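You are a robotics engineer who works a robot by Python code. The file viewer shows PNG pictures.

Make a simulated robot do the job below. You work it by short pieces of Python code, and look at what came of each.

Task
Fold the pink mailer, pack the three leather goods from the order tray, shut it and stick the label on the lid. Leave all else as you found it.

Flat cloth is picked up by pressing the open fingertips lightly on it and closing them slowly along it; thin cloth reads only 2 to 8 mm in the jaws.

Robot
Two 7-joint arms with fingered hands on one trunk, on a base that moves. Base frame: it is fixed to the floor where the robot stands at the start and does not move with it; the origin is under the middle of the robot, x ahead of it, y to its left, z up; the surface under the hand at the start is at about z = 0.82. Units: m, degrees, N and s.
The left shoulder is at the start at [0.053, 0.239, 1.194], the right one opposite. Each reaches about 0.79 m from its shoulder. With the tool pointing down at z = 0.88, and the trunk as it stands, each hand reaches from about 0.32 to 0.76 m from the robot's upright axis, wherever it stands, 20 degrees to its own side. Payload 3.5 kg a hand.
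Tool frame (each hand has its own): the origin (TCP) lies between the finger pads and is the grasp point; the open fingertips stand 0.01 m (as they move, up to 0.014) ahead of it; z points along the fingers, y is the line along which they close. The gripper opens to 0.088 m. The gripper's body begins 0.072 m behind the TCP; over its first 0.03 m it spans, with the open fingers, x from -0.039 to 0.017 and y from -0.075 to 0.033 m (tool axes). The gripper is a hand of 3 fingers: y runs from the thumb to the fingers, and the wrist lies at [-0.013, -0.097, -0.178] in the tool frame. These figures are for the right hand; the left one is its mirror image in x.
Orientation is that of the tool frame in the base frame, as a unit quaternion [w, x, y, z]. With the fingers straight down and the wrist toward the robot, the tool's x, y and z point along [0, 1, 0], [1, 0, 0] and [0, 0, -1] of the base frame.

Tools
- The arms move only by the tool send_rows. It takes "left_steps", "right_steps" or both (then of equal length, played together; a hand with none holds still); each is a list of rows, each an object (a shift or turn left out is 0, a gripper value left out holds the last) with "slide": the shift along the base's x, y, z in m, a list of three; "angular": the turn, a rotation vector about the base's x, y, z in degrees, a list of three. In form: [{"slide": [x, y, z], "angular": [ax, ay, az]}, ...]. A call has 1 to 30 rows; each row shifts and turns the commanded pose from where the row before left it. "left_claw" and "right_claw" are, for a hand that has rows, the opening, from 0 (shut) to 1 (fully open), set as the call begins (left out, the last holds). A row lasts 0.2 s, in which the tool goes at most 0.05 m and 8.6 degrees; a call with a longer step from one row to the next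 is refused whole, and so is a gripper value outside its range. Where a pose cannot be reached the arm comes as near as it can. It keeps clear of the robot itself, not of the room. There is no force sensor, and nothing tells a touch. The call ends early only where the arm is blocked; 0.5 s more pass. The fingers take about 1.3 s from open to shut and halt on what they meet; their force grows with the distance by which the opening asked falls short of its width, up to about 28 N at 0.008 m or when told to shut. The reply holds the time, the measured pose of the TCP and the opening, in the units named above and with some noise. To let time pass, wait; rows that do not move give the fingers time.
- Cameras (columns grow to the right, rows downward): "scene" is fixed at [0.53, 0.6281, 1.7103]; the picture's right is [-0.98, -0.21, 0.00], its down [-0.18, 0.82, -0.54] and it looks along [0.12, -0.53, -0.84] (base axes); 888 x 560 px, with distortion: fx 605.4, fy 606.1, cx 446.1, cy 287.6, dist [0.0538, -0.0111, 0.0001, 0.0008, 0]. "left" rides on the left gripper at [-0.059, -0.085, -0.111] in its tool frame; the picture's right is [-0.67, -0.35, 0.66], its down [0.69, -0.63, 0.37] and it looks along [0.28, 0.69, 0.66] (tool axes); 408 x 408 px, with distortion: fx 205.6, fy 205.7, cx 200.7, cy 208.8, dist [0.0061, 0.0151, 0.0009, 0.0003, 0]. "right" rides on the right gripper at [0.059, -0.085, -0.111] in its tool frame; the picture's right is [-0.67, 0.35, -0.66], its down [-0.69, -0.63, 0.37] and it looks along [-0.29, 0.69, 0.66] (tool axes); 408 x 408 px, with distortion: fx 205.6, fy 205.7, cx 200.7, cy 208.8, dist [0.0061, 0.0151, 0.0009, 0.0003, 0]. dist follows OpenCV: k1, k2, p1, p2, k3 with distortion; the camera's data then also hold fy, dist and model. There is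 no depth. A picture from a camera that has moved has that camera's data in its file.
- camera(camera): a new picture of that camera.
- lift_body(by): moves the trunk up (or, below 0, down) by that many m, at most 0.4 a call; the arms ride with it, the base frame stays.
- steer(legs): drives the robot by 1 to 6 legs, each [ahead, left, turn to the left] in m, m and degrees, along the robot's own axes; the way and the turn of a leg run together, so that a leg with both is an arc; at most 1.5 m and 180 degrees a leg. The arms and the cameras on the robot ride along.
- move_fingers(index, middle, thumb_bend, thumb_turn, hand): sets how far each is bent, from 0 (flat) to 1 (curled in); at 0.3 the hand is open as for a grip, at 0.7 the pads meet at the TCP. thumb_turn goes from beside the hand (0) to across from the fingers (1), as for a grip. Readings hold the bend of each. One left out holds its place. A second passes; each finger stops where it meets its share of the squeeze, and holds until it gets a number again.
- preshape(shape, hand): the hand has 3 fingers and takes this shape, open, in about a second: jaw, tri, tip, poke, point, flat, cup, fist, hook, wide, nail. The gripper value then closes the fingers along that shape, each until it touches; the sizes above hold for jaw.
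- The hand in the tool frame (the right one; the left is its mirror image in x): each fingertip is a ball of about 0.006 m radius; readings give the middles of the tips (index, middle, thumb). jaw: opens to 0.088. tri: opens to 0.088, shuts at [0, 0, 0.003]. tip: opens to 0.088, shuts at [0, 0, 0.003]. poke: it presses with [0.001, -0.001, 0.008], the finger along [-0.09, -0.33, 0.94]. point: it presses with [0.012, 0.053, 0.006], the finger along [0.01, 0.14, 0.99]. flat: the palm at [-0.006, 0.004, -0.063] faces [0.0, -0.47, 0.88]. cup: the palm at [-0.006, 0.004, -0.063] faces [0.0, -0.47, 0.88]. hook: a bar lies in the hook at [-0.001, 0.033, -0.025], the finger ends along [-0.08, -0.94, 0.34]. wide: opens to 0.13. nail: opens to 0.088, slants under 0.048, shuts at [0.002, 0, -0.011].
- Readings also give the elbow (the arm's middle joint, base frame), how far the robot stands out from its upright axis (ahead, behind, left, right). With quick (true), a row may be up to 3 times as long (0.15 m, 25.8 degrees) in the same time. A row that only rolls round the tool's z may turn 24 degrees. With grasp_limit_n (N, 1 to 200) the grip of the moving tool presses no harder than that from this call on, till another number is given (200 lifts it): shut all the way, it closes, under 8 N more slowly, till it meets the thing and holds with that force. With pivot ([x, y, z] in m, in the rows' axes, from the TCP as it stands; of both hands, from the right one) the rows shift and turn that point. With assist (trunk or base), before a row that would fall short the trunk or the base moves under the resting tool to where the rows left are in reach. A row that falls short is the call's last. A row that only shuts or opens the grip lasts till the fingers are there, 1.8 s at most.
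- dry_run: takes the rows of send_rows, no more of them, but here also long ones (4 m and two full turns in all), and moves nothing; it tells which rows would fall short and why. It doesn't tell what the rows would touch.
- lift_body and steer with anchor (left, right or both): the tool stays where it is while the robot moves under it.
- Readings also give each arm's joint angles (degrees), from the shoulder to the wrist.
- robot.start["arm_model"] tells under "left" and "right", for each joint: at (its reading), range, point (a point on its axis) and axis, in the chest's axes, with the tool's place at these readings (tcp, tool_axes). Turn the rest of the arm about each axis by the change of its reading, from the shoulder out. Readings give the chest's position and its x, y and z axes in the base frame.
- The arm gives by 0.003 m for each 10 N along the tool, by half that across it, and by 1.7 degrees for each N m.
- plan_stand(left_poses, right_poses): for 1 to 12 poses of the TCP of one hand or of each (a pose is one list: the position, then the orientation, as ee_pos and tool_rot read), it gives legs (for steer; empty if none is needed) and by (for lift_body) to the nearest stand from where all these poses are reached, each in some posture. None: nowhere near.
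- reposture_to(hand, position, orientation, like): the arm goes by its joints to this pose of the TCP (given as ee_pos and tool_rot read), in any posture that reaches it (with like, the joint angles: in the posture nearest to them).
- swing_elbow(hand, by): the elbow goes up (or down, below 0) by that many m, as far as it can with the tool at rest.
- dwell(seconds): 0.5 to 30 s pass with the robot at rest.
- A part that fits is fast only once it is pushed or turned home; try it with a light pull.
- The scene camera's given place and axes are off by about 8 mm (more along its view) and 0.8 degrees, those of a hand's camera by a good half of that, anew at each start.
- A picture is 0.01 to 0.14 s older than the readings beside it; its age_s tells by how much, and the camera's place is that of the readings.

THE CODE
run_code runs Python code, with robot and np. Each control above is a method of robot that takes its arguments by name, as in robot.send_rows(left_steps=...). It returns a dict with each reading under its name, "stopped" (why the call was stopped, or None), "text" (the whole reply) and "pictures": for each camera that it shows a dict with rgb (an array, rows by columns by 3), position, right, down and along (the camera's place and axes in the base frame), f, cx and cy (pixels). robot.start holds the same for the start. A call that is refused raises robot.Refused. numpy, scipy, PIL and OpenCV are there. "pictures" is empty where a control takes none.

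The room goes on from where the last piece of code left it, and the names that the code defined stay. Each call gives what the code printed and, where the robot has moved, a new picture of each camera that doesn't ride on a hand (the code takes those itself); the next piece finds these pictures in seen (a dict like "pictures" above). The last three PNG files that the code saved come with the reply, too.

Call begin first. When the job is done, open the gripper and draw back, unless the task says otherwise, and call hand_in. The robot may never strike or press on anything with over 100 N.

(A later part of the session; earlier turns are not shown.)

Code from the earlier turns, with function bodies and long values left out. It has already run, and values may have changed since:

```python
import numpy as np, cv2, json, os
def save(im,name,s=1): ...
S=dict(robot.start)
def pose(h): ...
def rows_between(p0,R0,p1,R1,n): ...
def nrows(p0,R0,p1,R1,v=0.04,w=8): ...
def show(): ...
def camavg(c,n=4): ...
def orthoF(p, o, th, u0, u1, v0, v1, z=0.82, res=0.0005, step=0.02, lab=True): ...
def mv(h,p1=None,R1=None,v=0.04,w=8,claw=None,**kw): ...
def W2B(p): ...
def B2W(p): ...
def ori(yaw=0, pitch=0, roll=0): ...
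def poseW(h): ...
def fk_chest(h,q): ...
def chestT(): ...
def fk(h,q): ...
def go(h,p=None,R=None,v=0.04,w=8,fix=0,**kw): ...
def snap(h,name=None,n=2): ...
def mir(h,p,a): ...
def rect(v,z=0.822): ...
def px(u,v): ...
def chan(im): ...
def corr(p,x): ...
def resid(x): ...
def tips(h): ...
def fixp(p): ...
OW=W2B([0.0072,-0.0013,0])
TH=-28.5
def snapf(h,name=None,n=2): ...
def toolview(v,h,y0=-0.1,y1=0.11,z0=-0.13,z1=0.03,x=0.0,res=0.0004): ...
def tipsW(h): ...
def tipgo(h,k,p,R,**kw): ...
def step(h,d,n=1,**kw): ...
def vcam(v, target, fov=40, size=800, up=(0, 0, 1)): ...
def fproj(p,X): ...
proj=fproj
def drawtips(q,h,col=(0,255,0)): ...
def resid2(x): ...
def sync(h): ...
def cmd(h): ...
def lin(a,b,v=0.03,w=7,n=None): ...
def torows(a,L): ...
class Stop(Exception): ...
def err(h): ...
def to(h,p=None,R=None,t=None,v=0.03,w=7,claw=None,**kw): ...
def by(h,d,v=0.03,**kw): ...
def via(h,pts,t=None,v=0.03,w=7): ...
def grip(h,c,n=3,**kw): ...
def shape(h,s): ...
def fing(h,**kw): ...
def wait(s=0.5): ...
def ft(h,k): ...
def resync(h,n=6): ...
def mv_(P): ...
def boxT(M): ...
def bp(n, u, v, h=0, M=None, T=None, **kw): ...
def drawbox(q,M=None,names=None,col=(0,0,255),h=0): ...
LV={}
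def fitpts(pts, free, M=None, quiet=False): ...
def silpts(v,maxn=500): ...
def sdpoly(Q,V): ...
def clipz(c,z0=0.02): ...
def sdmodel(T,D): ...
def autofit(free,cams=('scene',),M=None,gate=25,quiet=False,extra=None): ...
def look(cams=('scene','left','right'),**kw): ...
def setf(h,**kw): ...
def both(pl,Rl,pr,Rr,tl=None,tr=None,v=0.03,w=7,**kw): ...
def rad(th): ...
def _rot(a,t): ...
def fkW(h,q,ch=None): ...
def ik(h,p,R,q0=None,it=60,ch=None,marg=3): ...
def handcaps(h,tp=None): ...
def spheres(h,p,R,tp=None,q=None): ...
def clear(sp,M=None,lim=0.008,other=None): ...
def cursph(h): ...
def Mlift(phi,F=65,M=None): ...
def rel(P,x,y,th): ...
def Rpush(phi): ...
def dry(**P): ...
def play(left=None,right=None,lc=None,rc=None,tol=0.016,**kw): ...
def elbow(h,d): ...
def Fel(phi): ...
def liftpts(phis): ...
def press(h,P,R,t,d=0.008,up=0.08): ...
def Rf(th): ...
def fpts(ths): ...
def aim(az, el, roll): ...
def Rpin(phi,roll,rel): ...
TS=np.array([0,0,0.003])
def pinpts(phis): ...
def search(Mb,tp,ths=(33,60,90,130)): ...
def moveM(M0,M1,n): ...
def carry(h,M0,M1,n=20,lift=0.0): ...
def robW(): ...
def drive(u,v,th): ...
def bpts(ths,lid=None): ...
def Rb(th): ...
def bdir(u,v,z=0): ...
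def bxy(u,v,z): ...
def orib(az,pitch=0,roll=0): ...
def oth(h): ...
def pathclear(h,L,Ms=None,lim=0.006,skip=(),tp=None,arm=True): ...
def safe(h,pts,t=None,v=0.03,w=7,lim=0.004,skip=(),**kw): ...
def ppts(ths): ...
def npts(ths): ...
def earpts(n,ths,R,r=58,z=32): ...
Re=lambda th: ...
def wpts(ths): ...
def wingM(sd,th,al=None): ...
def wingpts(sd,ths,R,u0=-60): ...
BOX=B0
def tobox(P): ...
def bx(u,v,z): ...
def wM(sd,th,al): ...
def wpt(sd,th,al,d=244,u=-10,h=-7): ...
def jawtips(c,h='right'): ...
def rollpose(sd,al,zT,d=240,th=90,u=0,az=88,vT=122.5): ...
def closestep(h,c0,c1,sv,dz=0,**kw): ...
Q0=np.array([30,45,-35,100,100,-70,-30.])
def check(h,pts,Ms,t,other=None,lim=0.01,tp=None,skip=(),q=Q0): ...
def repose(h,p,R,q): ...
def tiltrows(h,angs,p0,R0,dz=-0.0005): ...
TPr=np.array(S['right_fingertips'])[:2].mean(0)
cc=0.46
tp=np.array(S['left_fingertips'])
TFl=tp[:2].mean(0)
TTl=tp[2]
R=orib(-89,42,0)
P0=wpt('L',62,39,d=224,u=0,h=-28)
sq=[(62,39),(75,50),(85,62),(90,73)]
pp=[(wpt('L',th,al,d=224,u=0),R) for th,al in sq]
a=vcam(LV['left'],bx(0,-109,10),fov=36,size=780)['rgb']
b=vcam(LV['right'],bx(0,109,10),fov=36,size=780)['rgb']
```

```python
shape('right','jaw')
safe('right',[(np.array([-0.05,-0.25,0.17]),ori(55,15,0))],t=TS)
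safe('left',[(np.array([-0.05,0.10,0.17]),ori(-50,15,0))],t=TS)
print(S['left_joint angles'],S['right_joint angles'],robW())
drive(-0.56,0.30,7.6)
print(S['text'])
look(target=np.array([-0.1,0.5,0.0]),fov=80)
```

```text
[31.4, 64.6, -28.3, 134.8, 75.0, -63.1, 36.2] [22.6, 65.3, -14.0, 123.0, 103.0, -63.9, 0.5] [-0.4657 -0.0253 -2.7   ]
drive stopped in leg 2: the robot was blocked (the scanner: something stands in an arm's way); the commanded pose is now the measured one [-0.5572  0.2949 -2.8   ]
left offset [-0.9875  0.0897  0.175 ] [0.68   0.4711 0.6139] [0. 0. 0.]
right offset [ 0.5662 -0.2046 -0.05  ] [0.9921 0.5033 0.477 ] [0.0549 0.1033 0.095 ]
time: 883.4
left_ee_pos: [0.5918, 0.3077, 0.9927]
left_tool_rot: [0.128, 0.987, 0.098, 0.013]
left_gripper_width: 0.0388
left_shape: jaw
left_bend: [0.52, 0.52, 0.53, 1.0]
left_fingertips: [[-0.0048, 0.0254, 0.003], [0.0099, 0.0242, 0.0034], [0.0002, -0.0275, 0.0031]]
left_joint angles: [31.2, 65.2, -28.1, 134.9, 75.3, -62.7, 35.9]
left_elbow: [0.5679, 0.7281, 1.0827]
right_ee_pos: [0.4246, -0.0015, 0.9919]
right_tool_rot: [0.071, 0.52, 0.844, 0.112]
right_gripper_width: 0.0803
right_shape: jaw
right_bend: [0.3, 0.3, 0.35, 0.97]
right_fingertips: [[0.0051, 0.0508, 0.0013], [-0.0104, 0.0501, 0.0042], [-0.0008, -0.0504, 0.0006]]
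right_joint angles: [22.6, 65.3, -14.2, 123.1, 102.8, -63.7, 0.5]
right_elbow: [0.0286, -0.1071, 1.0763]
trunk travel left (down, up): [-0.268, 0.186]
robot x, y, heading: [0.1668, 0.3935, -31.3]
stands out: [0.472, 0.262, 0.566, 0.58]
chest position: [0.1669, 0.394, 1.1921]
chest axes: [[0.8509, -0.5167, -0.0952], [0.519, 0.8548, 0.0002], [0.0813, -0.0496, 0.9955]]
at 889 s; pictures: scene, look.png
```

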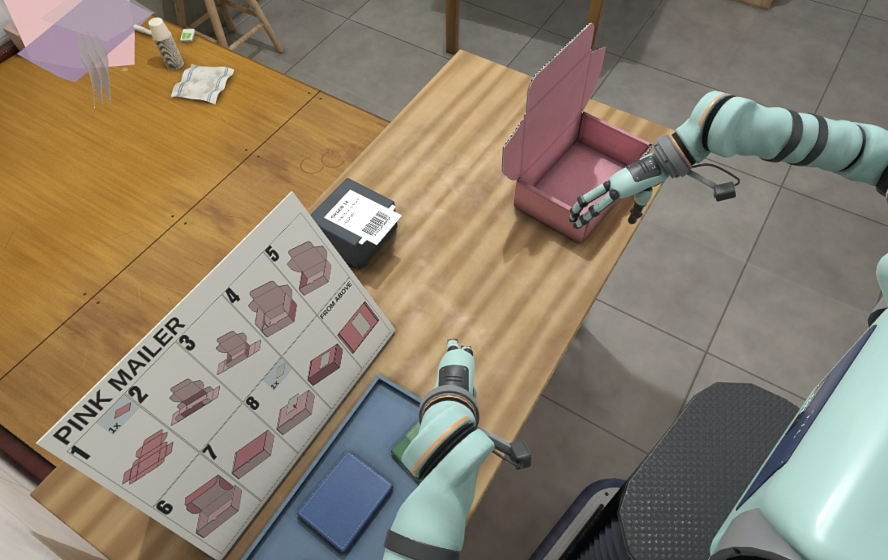

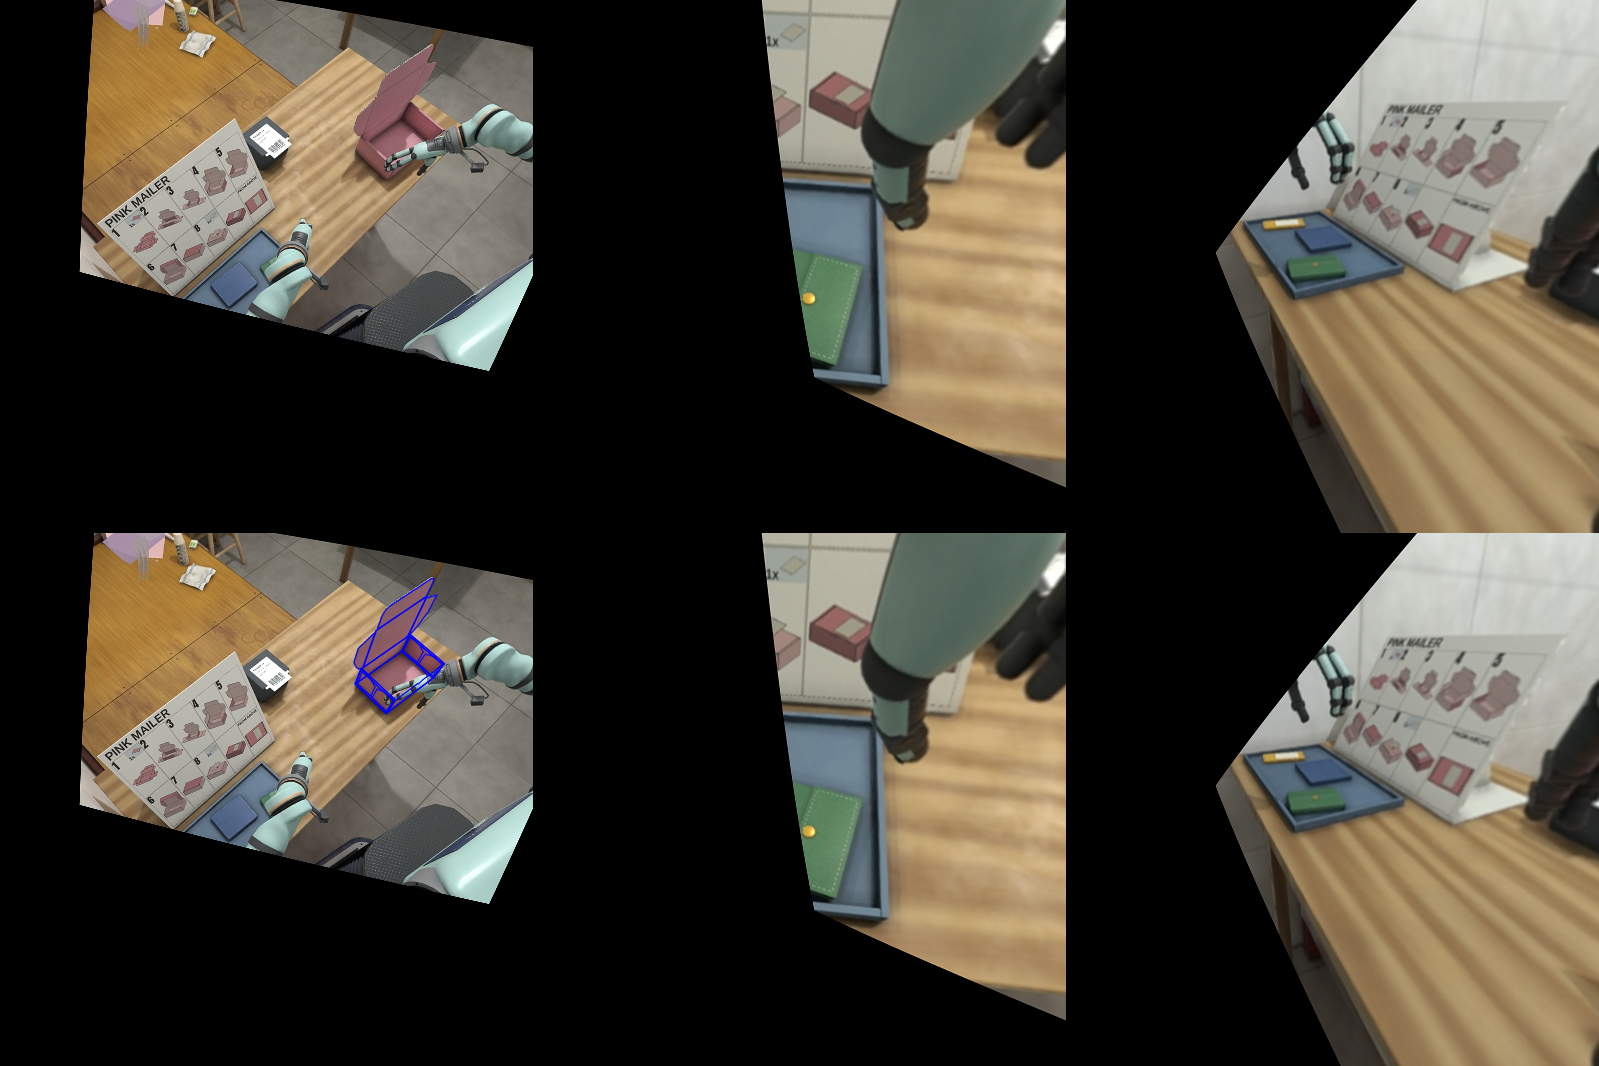

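```python
print(B2W(S['left_elbow']))
drive(-0.557,0.17,-2.8)
look(target=np.array([-0.2,0.8,0.0]),fov=80,cams=('right',),size=900,over=False)
save(np.hstack([cv2.resize(LV[k]['rgb'],(780,780)) for k in('left','right')]),'raw.png')
```

```text
[-0.3643  0.7803  0.2627]
drive None [-0.5572  0.172  -2.8   ]
left offset [-0.165  -0.7439 -0.75  ] [0.6252 0.5753 0.05  ] [0. 0. 0.]
right offset [-0.2957 -0.189  -0.725 ] [0.2204 0.4907 0.9121] [ 0.0486 -0.0103  0.0822]
at 912 s; pictures: scene, look.png, raw.png
```

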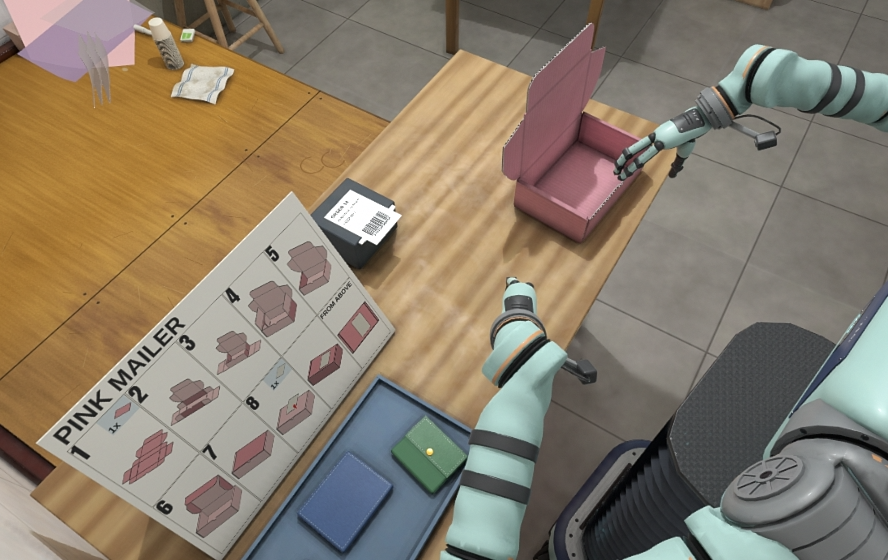

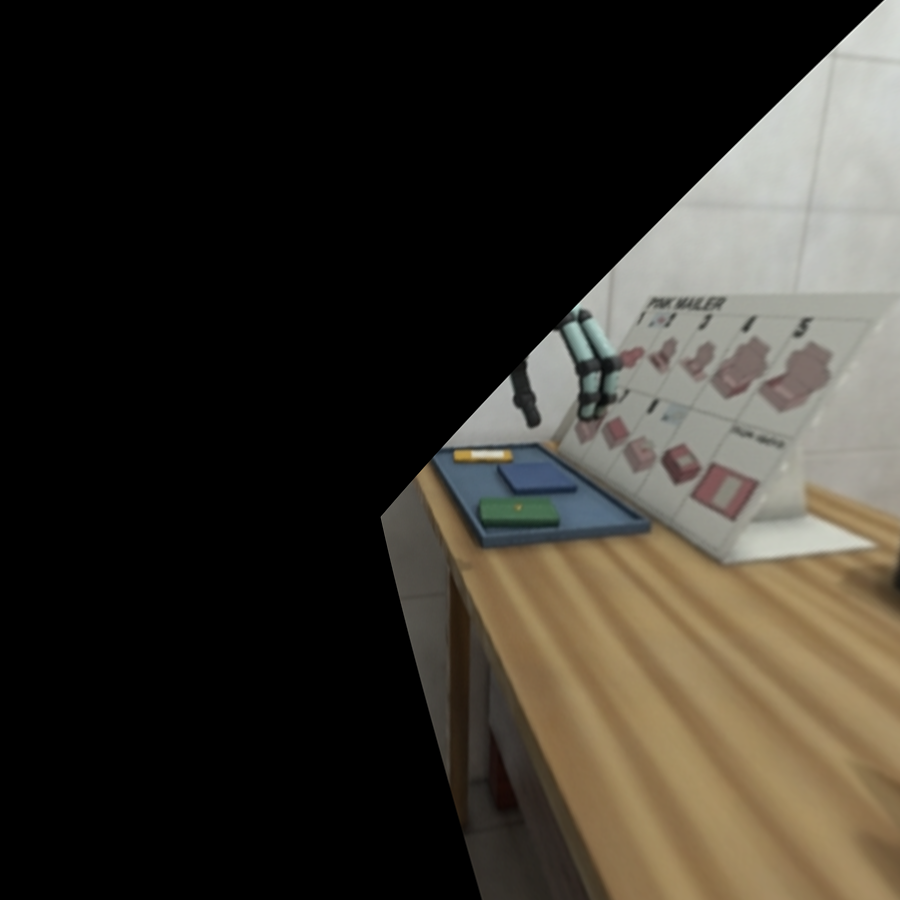

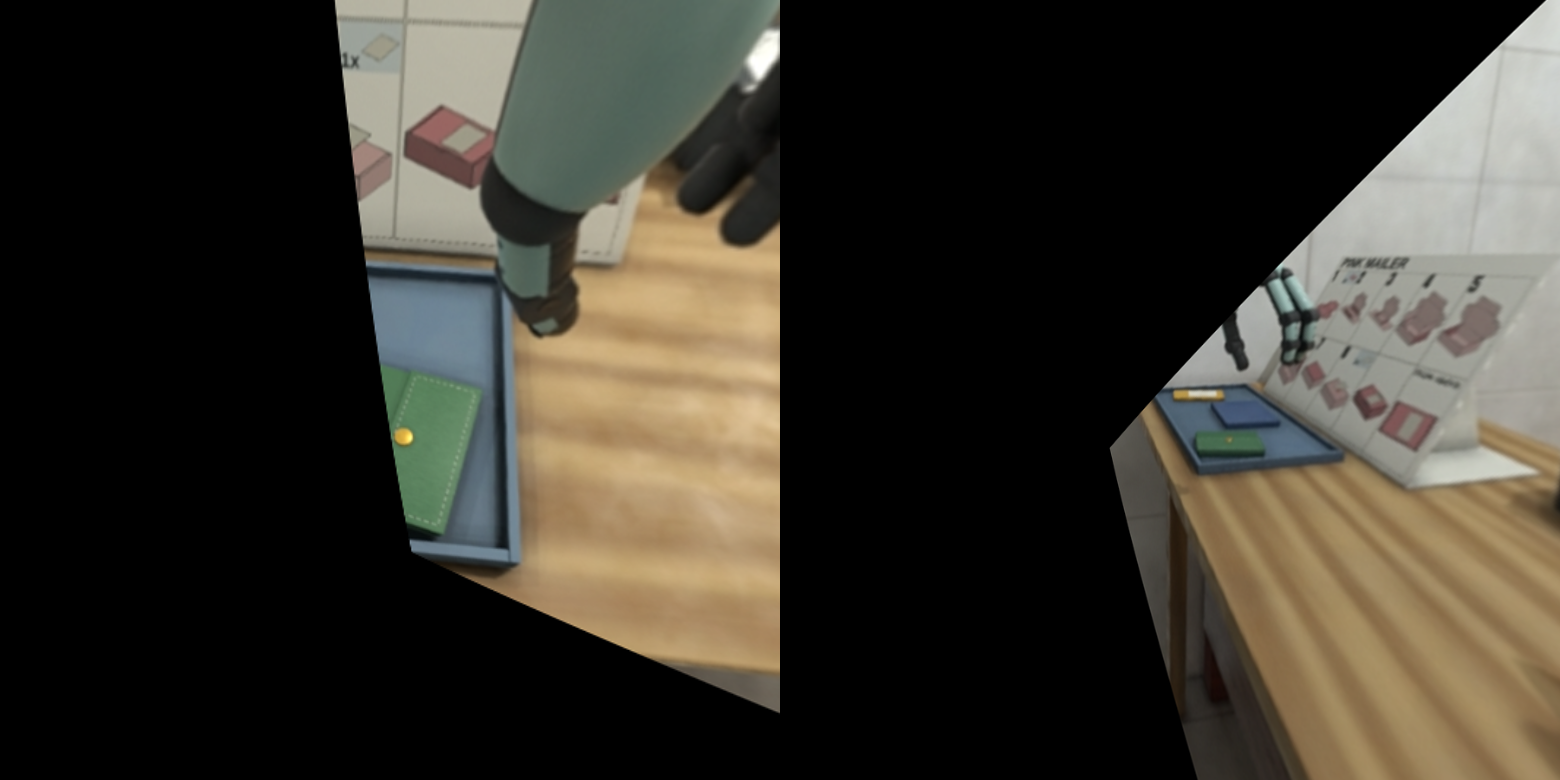

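```python
def armpath(h,pts,t=TS,n=4,q=None):
    L=via(h,pts,t=t); 
    for i,(p,R) in enumerate(L):
        q,e=ik(h,p,R,q)
        if i%n==0 or i==len(L)-1:
            J=fkW(h,q)[2]; print(i,p.round(3),q.round(),round(e,3),'el',J[3].round(2),'wr',J[5].round(2))
    print(dry(**{h:L})[:300])
    return L
print(poseW('left')[0])
L=armpath('left',[(np.array([-0.09,0.40,0.15]),ori(-10,5,0)),(np.array([-0.11,0.54,0.14]),ori(40,0,0))])
```

```text
[-0.1424  0.2966  0.1717]
0 [-0.134  0.314  0.169] [ 31.  66. -28. 134.  72. -66.  43.] 0.0 el [-0.37  0.66  0.26] wr [-0.22  0.42  0.32]
4 [-0.099  0.383  0.156] [ 32.  68. -28. 131.  68. -83.  71.] 0.0 el [-0.37  0.66  0.27] wr [-0.21  0.43  0.32]
8 [-0.098  0.453  0.149] [ 29.  72. -27. 130.  69. -97.  97.] 0.0 el [-0.38  0.68  0.29] wr [-0.21  0.45  0.32]
12 [-0.108  0.522  0.144] [  27.   78.  -26.  127.   76. -109.  120.] 0.0 el [-0.39  0.69  0.31] wr [-0.2   0.48  0.32]
13 [-0.11   0.54   0.143] [  27.   79.  -26.  126.   79. -111.  126.] 0.0 el [-0.4   0.69  0.32] wr [-0.19  0.49  0.32]
every row is in reach
left fingertips at the last pose, as now bent (base frame): [[0.704, 0.395, 0.961], [0.7, 0.41, 0.961], [0.651, 0.39, 0.961]]
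at 915 s; pictures: scene
```

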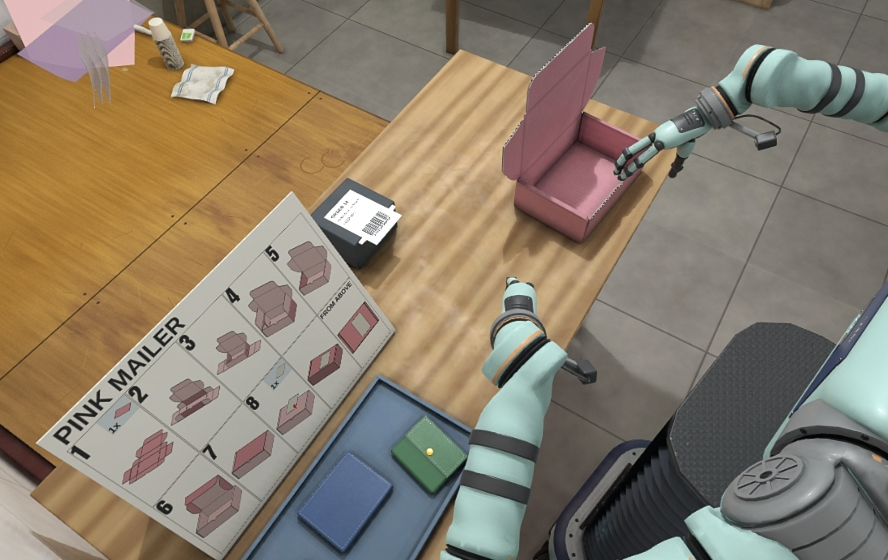

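```python
L=via('left',[(np.array([-0.09,0.40,0.15]),ori(-10,5,0)),(np.array([-0.10,0.52,0.15]),ori(25,3,0))],t=TS)
play(left=L); wait()
print(S['left_joint angles'])
pl1=snapf('left')
save(cv2.resize(pl1['rgb'],(816,816),interpolation=cv2.INTER_CUBIC),'raw.png')
o=orthoF(pl1,OW,TH,-0.35,0.1,0.38,0.92,z=0.835,res=0.0006,step=0.05)
save(o,'ortho.png')
```

```text
[24.7, 79.8, -22.6, 128.1, 71.9, -100.0, 108.7]
at 922 s; pictures: scene, raw.png, ortho.png
```

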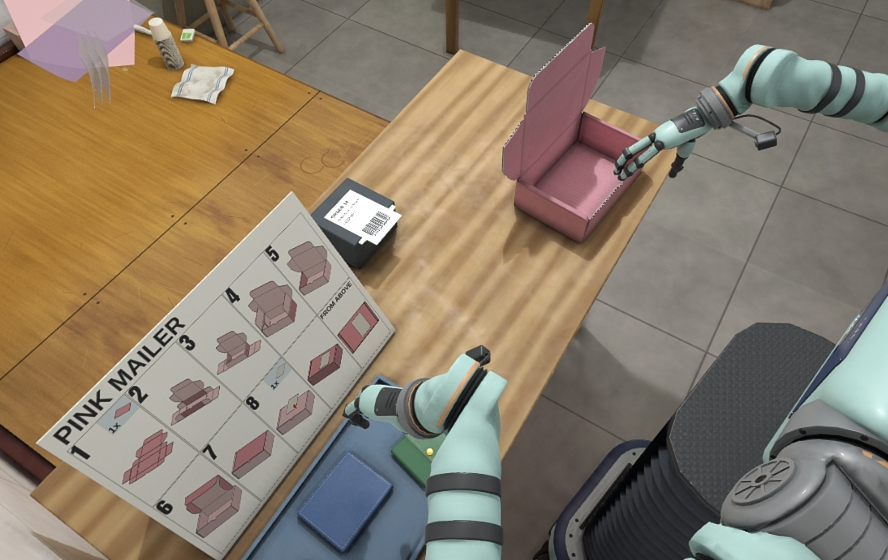

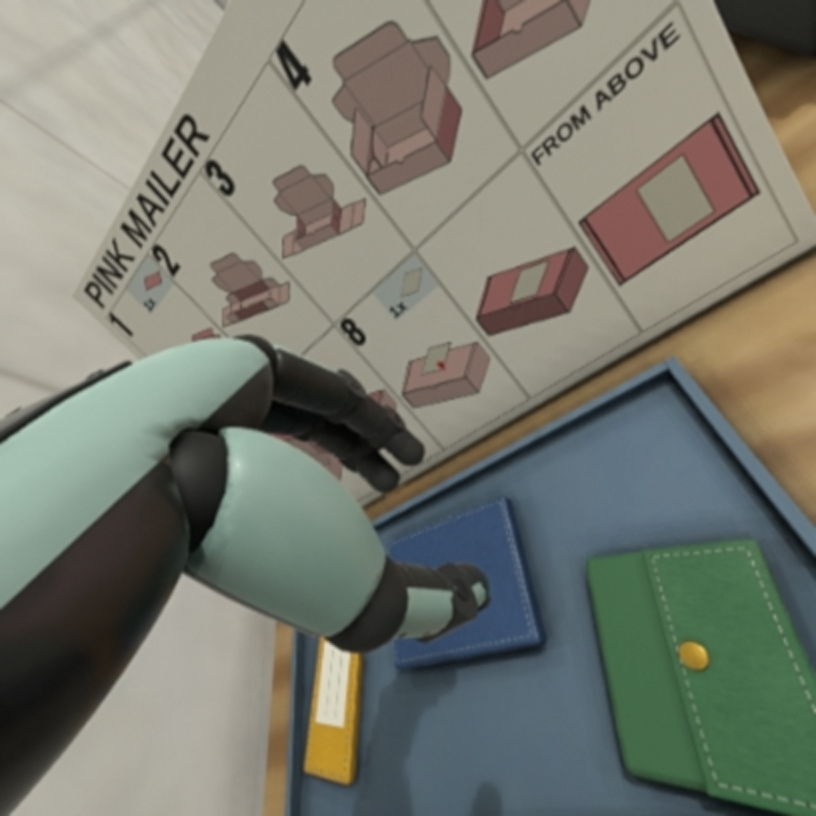

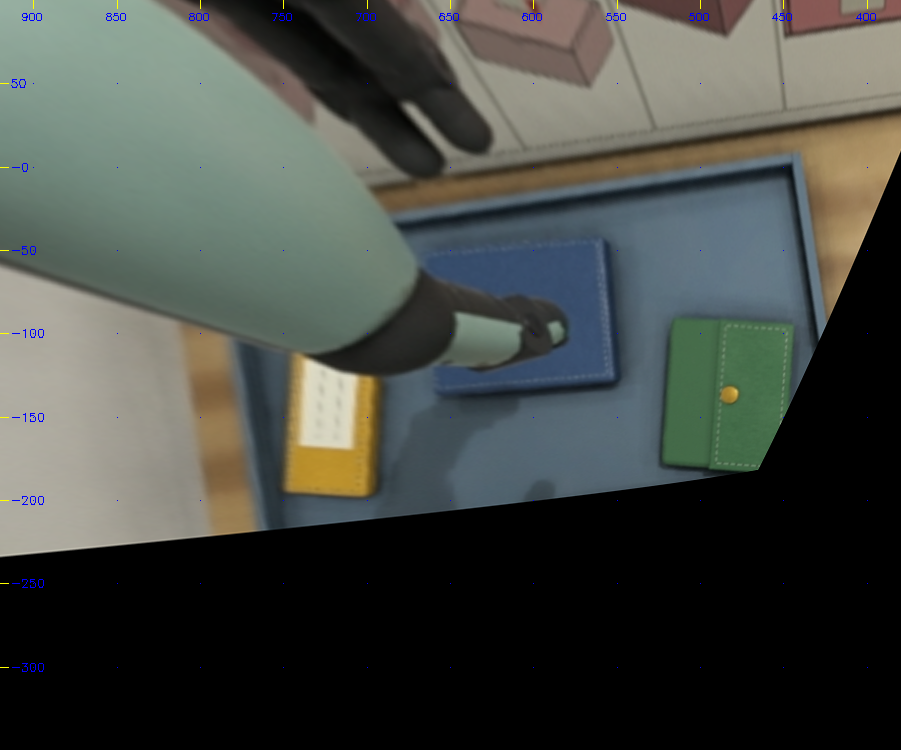

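```python
to('left',np.array([-0.13,0.62,0.12]),ori(25,-3,0),t=TS); wait()
print(S['left_joint angles'],B2W(S['left_elbow']))
pl2=snapf('left')
ps=snapf('scene')
to('left',np.array([-0.16,0.66,0.10]),ori(-15,5,0),t=TS); wait()
print(S['left_joint angles'],B2W(S['left_elbow']))
pl3=snapf('left')
save(np.hstack([cv2.resize(p['rgb'],(790,790),interpolation=cv2.INTER_CUBIC) for p in (pl2,pl3)]),'raw.png')
save(np.hstack([orthoF(p,OW,TH,-0.27,0.03,0.41,0.80,z=0.835,res=0.0005,step=0.05) for p in (pl2,pl3)]),'ortho.png')
```

```text
[-4.1, 94.3, -5.4, 118.2, 73.0, -68.6, 87.3] [-0.4682  0.7075  0.3831]
[-34.1, 87.7, 16.8, 106.1, 103.1, -32.5, -4.5] [-0.5341  0.7122  0.376 ]
at 936 s; pictures: scene, raw.png, ortho.png
```

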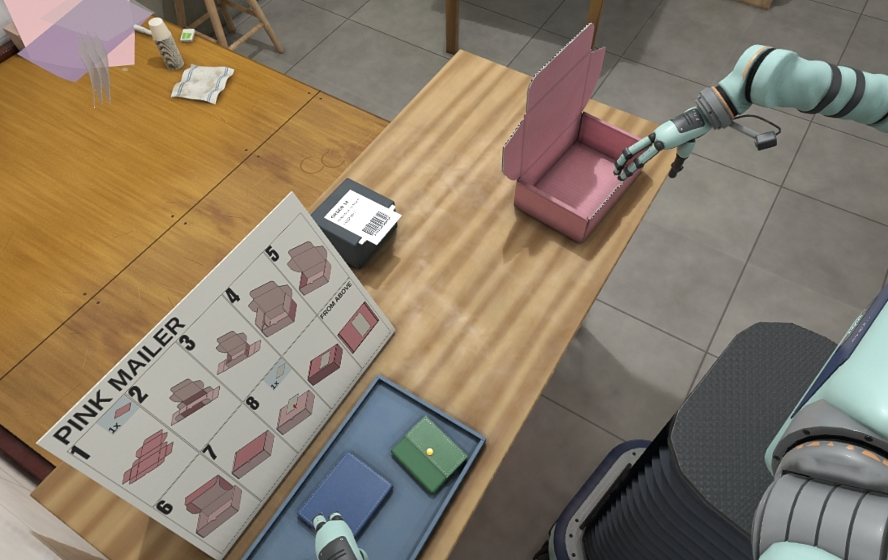

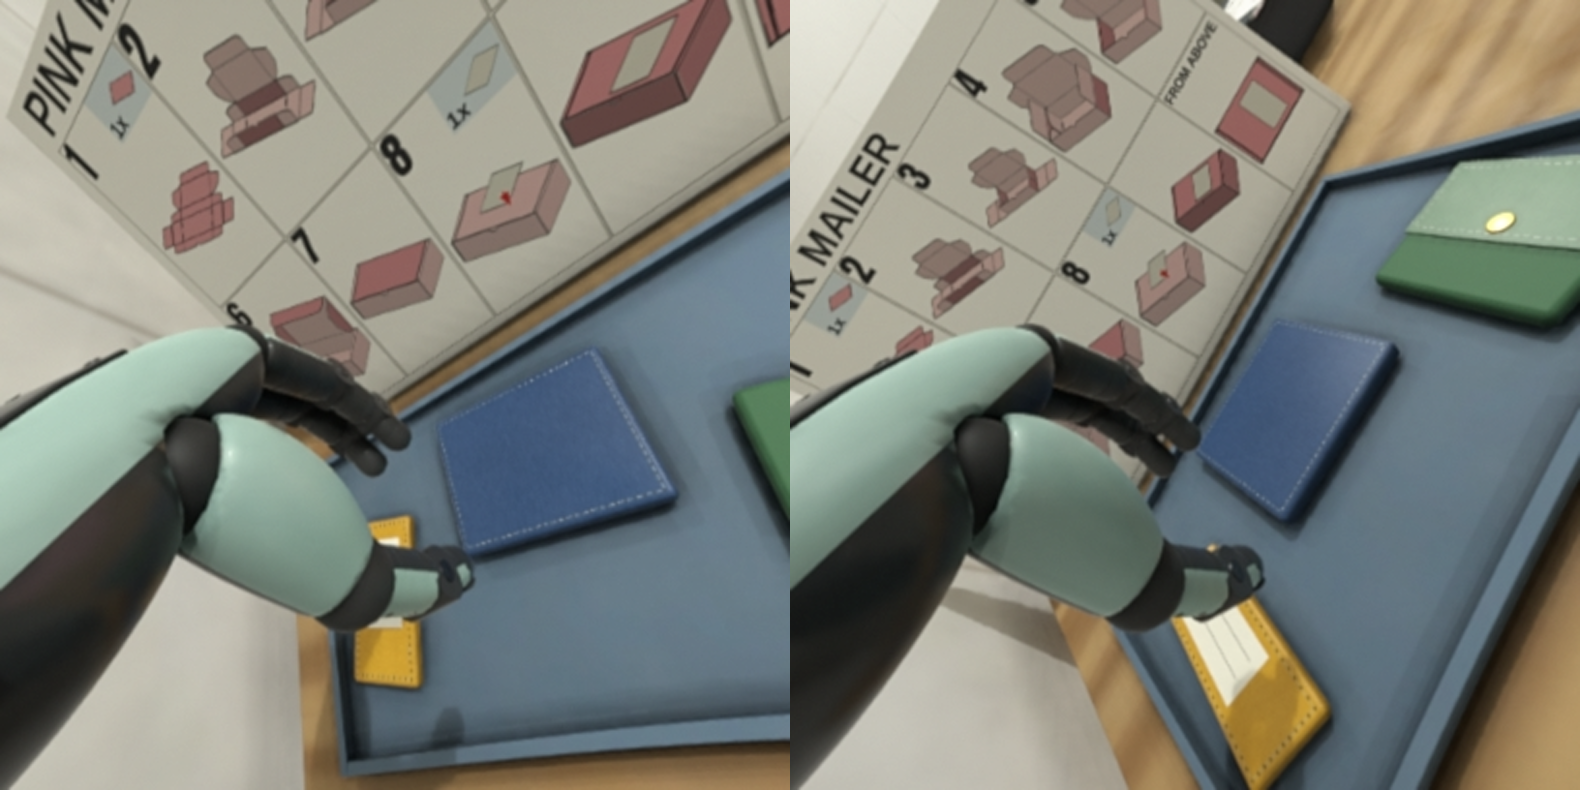

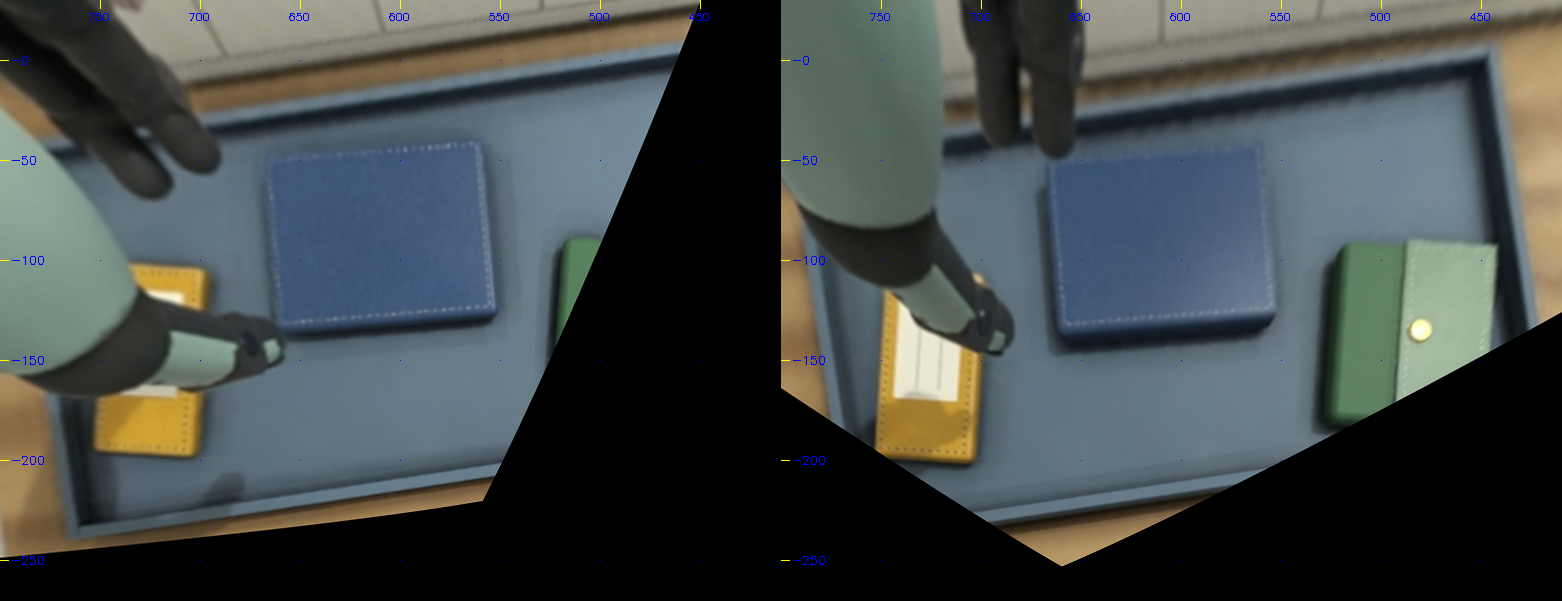

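```python
def triO(obs,z0=0.015):
    A=np.zeros((3,3)); b=np.zeros(3); R_=[]
    for p,(u,v) in obs:
        o=B2W(p['position']); d=np.array([u,v,z0])-o; d/=np.linalg.norm(d); P=np.eye(3)-np.outer(d,d); A+=P; b+=P@o; R_.append((o,P))
    X=np.linalg.solve(A,b); return X.round(4),[round(float(np.linalg.norm(P@(X-o)))*1000,1) for o,P in R_]
def o2(x,y): return (0.03-y*0.0005,0.80-x*0.0005)
def o1(x,y): return (0.1-y*0.0006,0.92-x*0.0006)
print('wal BR',triO([(pl1,o1(601,242)),(pl2,o2(477,143)),(pl3,o2(479,147))]))
print('wal FR',triO([(pl1,o1(611,375)),(pl2,o2(492,304)),(pl3,o2(489,308))]))
print('wal FL',triO([(pl2,o2(279,324)),(pl3,o2(281,325))]))
print('purse btn',triO([(pl1,o1(729,394)),(pl3,o2(639,330))]))
print('purse BR',triO([(pl1,o1(793,324)),(pl3,o2(716,244))]))
print('tag FR',triO([(pl1,o1(373,495)),(pl2,o2(197,456)),(pl3,o2(194,462))]))
print('tag FL',triO([(pl1,o1(284,490)),(pl2,o2(95,450)),(pl3,o2(95,458))]))
print('tag label FR',triO([(pl1,o1(353,449)),(pl2,o2(177,397)),(pl3,o2(176,402))]))
print('tray BR',triO([(pl1,o1(799,153)),(pl3,o2(716,44))]))
ps=snapf('scene')
save(orthoF(ps,OW,TH,-0.27,0.03,0.38,0.72,z=0.835,res=0.0004,step=0.05),'ortho.png')
```

```text
wal BR (array([-0.0433,  0.5606,  0.0148]), [1.8, 1.9, 0.2])
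wal FR (array([-0.1232,  0.5544,  0.0135]), [1.7, 1.5, 0.6])
wal FL (array([-0.1324,  0.6598,  0.0154]), [0.5, 0.5])
purse btn (array([-0.1365,  0.4822,  0.0172]), [0.1, 0.1])
purse BR (array([-0.0946,  0.4443,  0.0175]), [0.4, 0.4])
tag FR (array([-0.1989,  0.7067,  0.0064]), [0.7, 0.9, 0.3])
tag FL (array([-0.196 ,  0.7587,  0.0076]), [0.7, 0.7, 1.3])
tag label FR (array([-0.1691,  0.7142,  0.0105]), [0.9, 0.9, 0.2])
tray BR (array([0.0093, 0.4408, 0.0138]), [0.3, 0.3])
at 938 s; pictures: ortho.png
```

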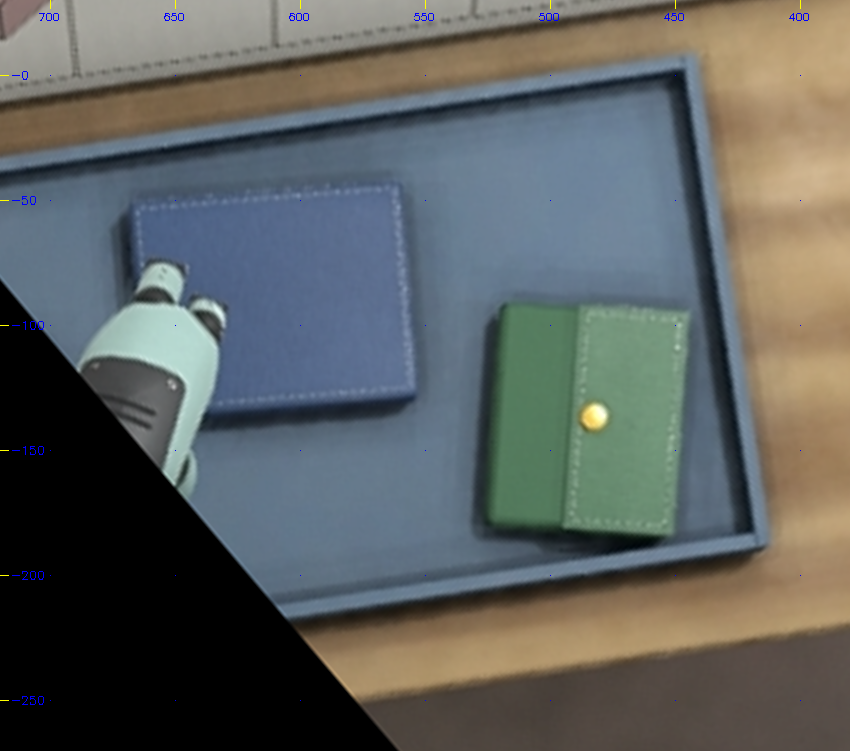

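```python
safe('right',[(np.array([-0.13,-0.24,0.15]),ori(35,20,0))],t=TS)
drive(-0.485,0.12,-2.8)
print(S['left_joint angles'],S['right_joint angles'],poseW('left')[0],poseW('right')[0])
WAL=np.array([-0.089,0.6105,0.0105]); TAG=np.array([-0.15,0.7285,0.009]); PUR=np.array([-0.1375,0.4845,0.011])
def ikshow(h,name,P,R,seeds=(Q0,None),t=TS):
    for q0 in seeds:
        q,e=ik(h,P-R.apply(t),R,q0); J=fkW(h,q)[2]
        print(name,q.round(),round(e,3),'el',J[3].round(2),'wr',J[5].round(2))
ikshow('left','wal',WAL,ori(4,0,0)); ikshow('left','tag',TAG,ori(-3,0,0))
for ro in (0,15,30): ikshow('left','pur%d'%ro,PUR,ori(-94,0,ro))
for az in (0,-30,-60,-90): ikshow('left','box%d'%az,bx(5,-30,9),orib(az,0,0),seeds=(Q0,))
for az in (0,-30,-60,-90): ikshow('left','boxL%d'%az,bx(5,45,9),orib(az,0,0),seeds=(Q0,))
print([ (j['range']) for j in robot.start['arm_model']['left']['joints']] if 'joints' in robot.start['arm_model']['left'] else robot.start['arm_model']['left'])
```

```text
drive None [-0.4848  0.1182 -2.8   ]
left offset [ 0.4464 -1.2938  0.6   ] [0.7668 0.7755 0.9083] [0. 0. 0.]
right offset [ 1.4664 -0.0288  0.825 ] [0.6809 0.2452 0.6833] [-0.0193 -0.0824 -0.0109]
[-35.0, 87.5, 18.4, 106.4, 103.5, -33.1, -4.4] [-1.4, 67.1, 10.4, 106.7, 113.9, -57.6, -20.5] [-0.0881  0.6074  0.1054] [-0.0577 -0.2913  0.1534]
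wal [-16.  68.   4. 105.  66. -50.  34.] 0.0 el [-0.46  0.64  0.26] wr [-0.19  0.62  0.19]
wal [-16.  80.  -6. 105.  62. -38.  43.] 0.0 el [-0.44  0.66  0.31] wr [-0.19  0.62  0.19]
tag [-29.  74.  11.  85. 110. -39. -22.] 0.0 el [-0.49  0.65  0.3 ] wr [-0.25  0.75  0.19]
tag [-29.  75.  10.  85. 111. -37. -22.] 0.0 el [-0.49  0.65  0.31] wr [-0.25  0.75  0.19]
pur0 [  5.  74. -18.  99. 132. -82. -64.] 0.0 el [-0.39  0.64  0.27] wr [-0.12  0.58  0.19]
pur0 [  4.  72. -16.  99. 131. -85. -62.] 0.0 el [-0.39  0.64  0.27] wr [-0.12  0.58  0.19]
pur15 [ -9.  72.  -6. 107. 124. -69. -77.] 0.0 el [-0.43  0.64  0.27] wr [-0.17  0.58  0.19]
pur15 [ -9.  69.  -4. 107. 123. -72. -76.] 0.0 el [-0.44  0.64  0.26] wr [-0.17  0.58  0.19]
pur30 [-20.  65.   3. 111. 119. -58. -94.] 0.0 el [-0.48  0.63  0.25] wr [-0.21  0.59  0.17]
pur30 [-20.  61.   5. 111. 117. -63. -91.] 0.0 el [-0.49  0.63  0.23] wr [-0.21  0.59  0.17]
box0 [ 89. -20. -97.  33.  74. -71. 114.] 0.025 el [-0.21  0.15  0.3 ] wr [-0.1  -0.1   0.19]
box-30 [ 74. -20. -61.  32.  42. -62.  67.] 0.0 el [-0.22  0.17  0.26] wr [-0.08 -0.08  0.19]
box-60 [ 71. -18. -47.  31.  54. -54.  15.] 0.0 el [-0.21  0.18  0.25] wr [-0.04 -0.05  0.19]
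box-90 [ 77. -17. -48.  17.  90. -56. -36.] 0.039 el [-0.2   0.17  0.27] wr [-0.   -0.02  0.19]
boxL0 [ 53. -20. -40.  54.  15. -96.  94.] 0.0 el [-0.25  0.19  0.19] wr [-0.1  -0.05  0.19]
boxL-30 [ 51. -10. -43.  65.  28. -82.  60.] 0.0 el [-0.23  0.24  0.17] wr [-0.09 -0.01  0.19]
boxL-60 [ 57.  -2. -49.  63.  54. -68.  24.] 0.0 el [-0.2   0.27  0.19] wr [-0.05  0.03  0.19]
boxL-90 [ 65.  -2. -49.  47.  85. -67. -22.] 0.0 el [-0.18  0.26  0.22] wr [0.   0.04 0.19]
{'at': [46.94, -11.89, 3.57, 108.88, 38.13, -142.51, 59.26], 'range': [[-66.0, 170.0], [-23.0, 147.0], [-147.0, 147.0], [2.0, 144.0], [-164.0, 164.0], [-164.0, 164.0], [-172.0, 172.0]], 'point': [[0.0372, 0.1747, 0.0008], [0.0517, 0.2402, 0.0067], [0.1096, 0.2141, -0.0576], [0.2648, 0.1486, -0.1875], [0.3306, 0.1343, -0.1193], [0.4195, 0.1237, 0.0533], [0.4567, 0.1236, 0.0128]], 'axis': [[0.0005, -0.9557, -0.2942], [0.6811, -0.215, 0.6999], [-0.6401, 0.289, 0.7118], [-0.3123, -0.9444, 0.1027], [-0.457, 0.0546, -0.8878], [-0.8866, -0.4427, -0.1342], [-0.6763, 0.0013, 0.7366]], 'slides': [False, False, False, False, False, False, False], 'tcp': [0.5331, 0.1107, -0.1143], 'tool_axes': [[0.0001, 1.0, -0.0016], [0.9953, 0.0, 0.0968], [0.0968, -0.0016, -0.9953]]}
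at 963 s; pictures: scene
```

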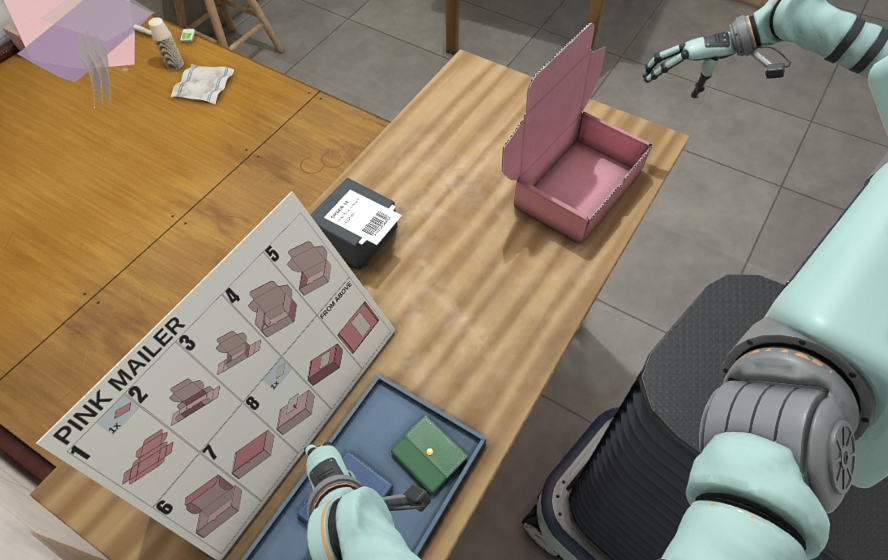

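```python
shape('left','wide'); grip('left',0.8,n=4)
print(S['left_fingertips'],S['left_gripper_width'],S['left_bend'])
tp=np.array(S['left_fingertips']); TW=(tp[:2].mean(0)+tp[2])/2; print(TW)
to('left',WAL+[0,0,0.07],ori(4,0,0),t=TW); to('left',WAL+[0,0,0.018],t=TW,v=0.015); wait()
print(tipsW('left'),S['left_joint angles'])
def lookT(h,target,fov=50,size=700,tips=True,extra=None):
    out=[]
    for c in (h,'scene'):
        p=snapf(c); q=vcam(p,target,fov=fov if c!='scene' else 16,size=size)
        if extra is not None:
            for poly in extra:
                uv=proj(q,W2B(np.array(poly))); cv2.polylines(q['rgb'],[np.round(uv).astype(np.int32)],True,(255,0,0),1)
        out.append(q['rgb'])
    save(np.hstack(out),'look.png')
walP=[[-0.043,0.559,0.015],[-0.128,0.553,0.015],[-0.136,0.662,0.015],[-0.050,0.668,0.015]]
lookT('left',WAL,fov=65,extra=[walP])
```

```text
[[-0.0053, 0.0575, -0.0024], [0.0088, 0.0575, -0.0017], [-0.0005, -0.0579, -0.0037]] 0.1038 [0.25, 0.25, 0.05, 0.99]
[ 0.0006 -0.0002 -0.0029]
[[-0.0302  0.6064  0.0289]
 [-0.0317  0.6207  0.0274]
 [-0.1472  0.6052  0.0286]] [-18.2, 83.6, -5.3, 106.4, 62.9, -35.8, 44.8]
at 977 s; pictures: scene, look.png
```

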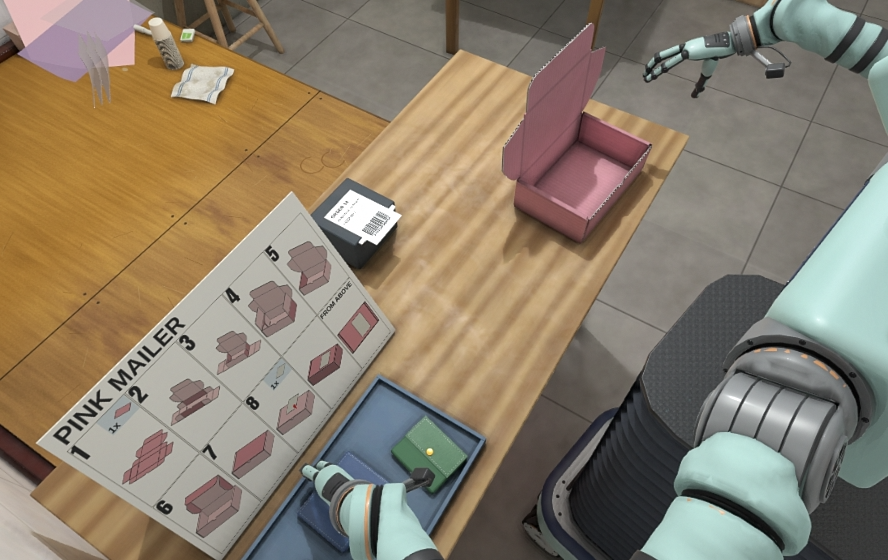

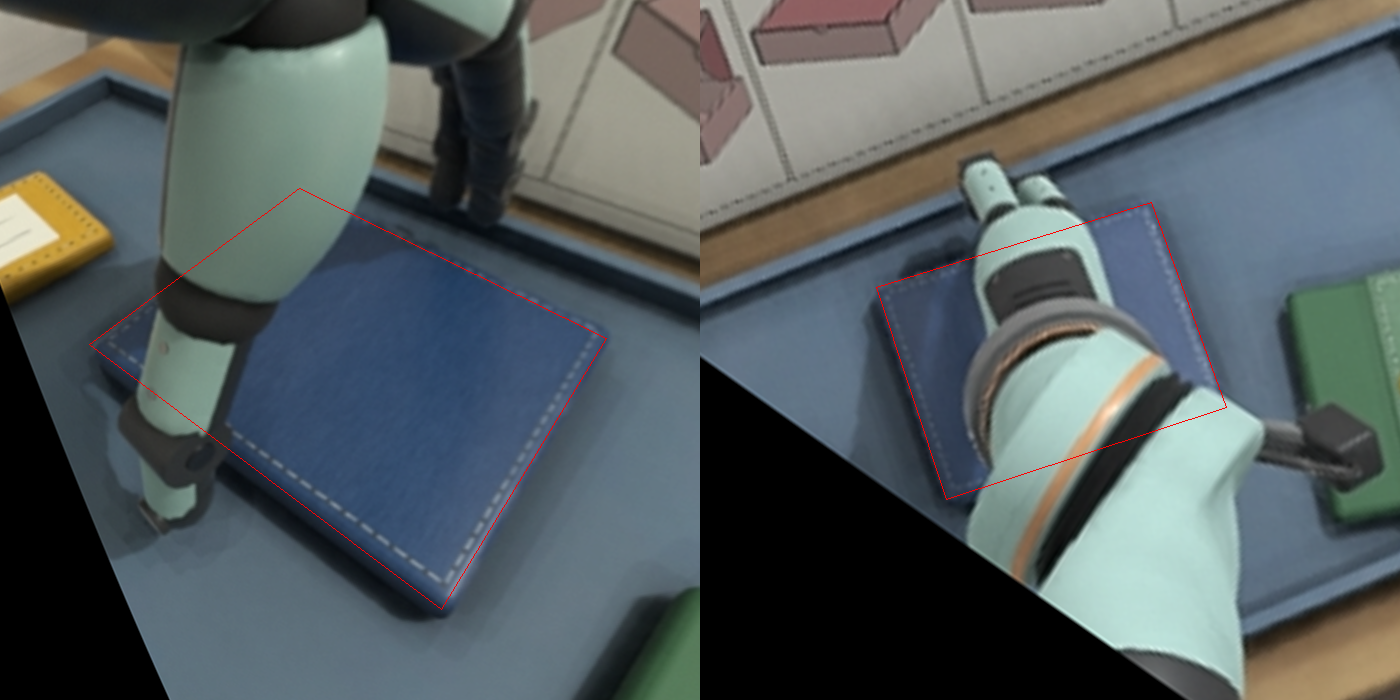

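```python
grip('left',0.755,n=3)
print(tipsW('left'))
to('left',np.array([WAL[0]+0.0005,WAL[1],0.0130]),v=0.005); wait()
print(tipsW('left'),err('left'))
grip('left',0.0,n=6,grasp_limit_n=12)
print(S['left_gripper_width'],tipsW('left'),S['left_bend'])
by('left',[0,0,0.025],v=0.005); wait()
print(S['left_gripper_width'])
lookT('left',WAL+[0,0,0.02],fov=65)
```

```text
[[-0.0328  0.6078  0.0269]
 [-0.0328  0.622   0.025 ]
 [-0.1431  0.6058  0.0263]]
[[-0.034   0.6108  0.0145]
 [-0.0339  0.625   0.0126]
 [-0.1442  0.6088  0.0141]] (array([0.1, 1.9, 0.2]), array([-0. , -0.3, -0.4]))
0.0819 [[-0.0366  0.6099  0.0137]
 [-0.0387  0.6234  0.0126]
 [-0.1358  0.6083  0.0113]] [0.3, 0.31, 0.35, 0.97]
0.0854
at 993 s; pictures: scene, look.png
```

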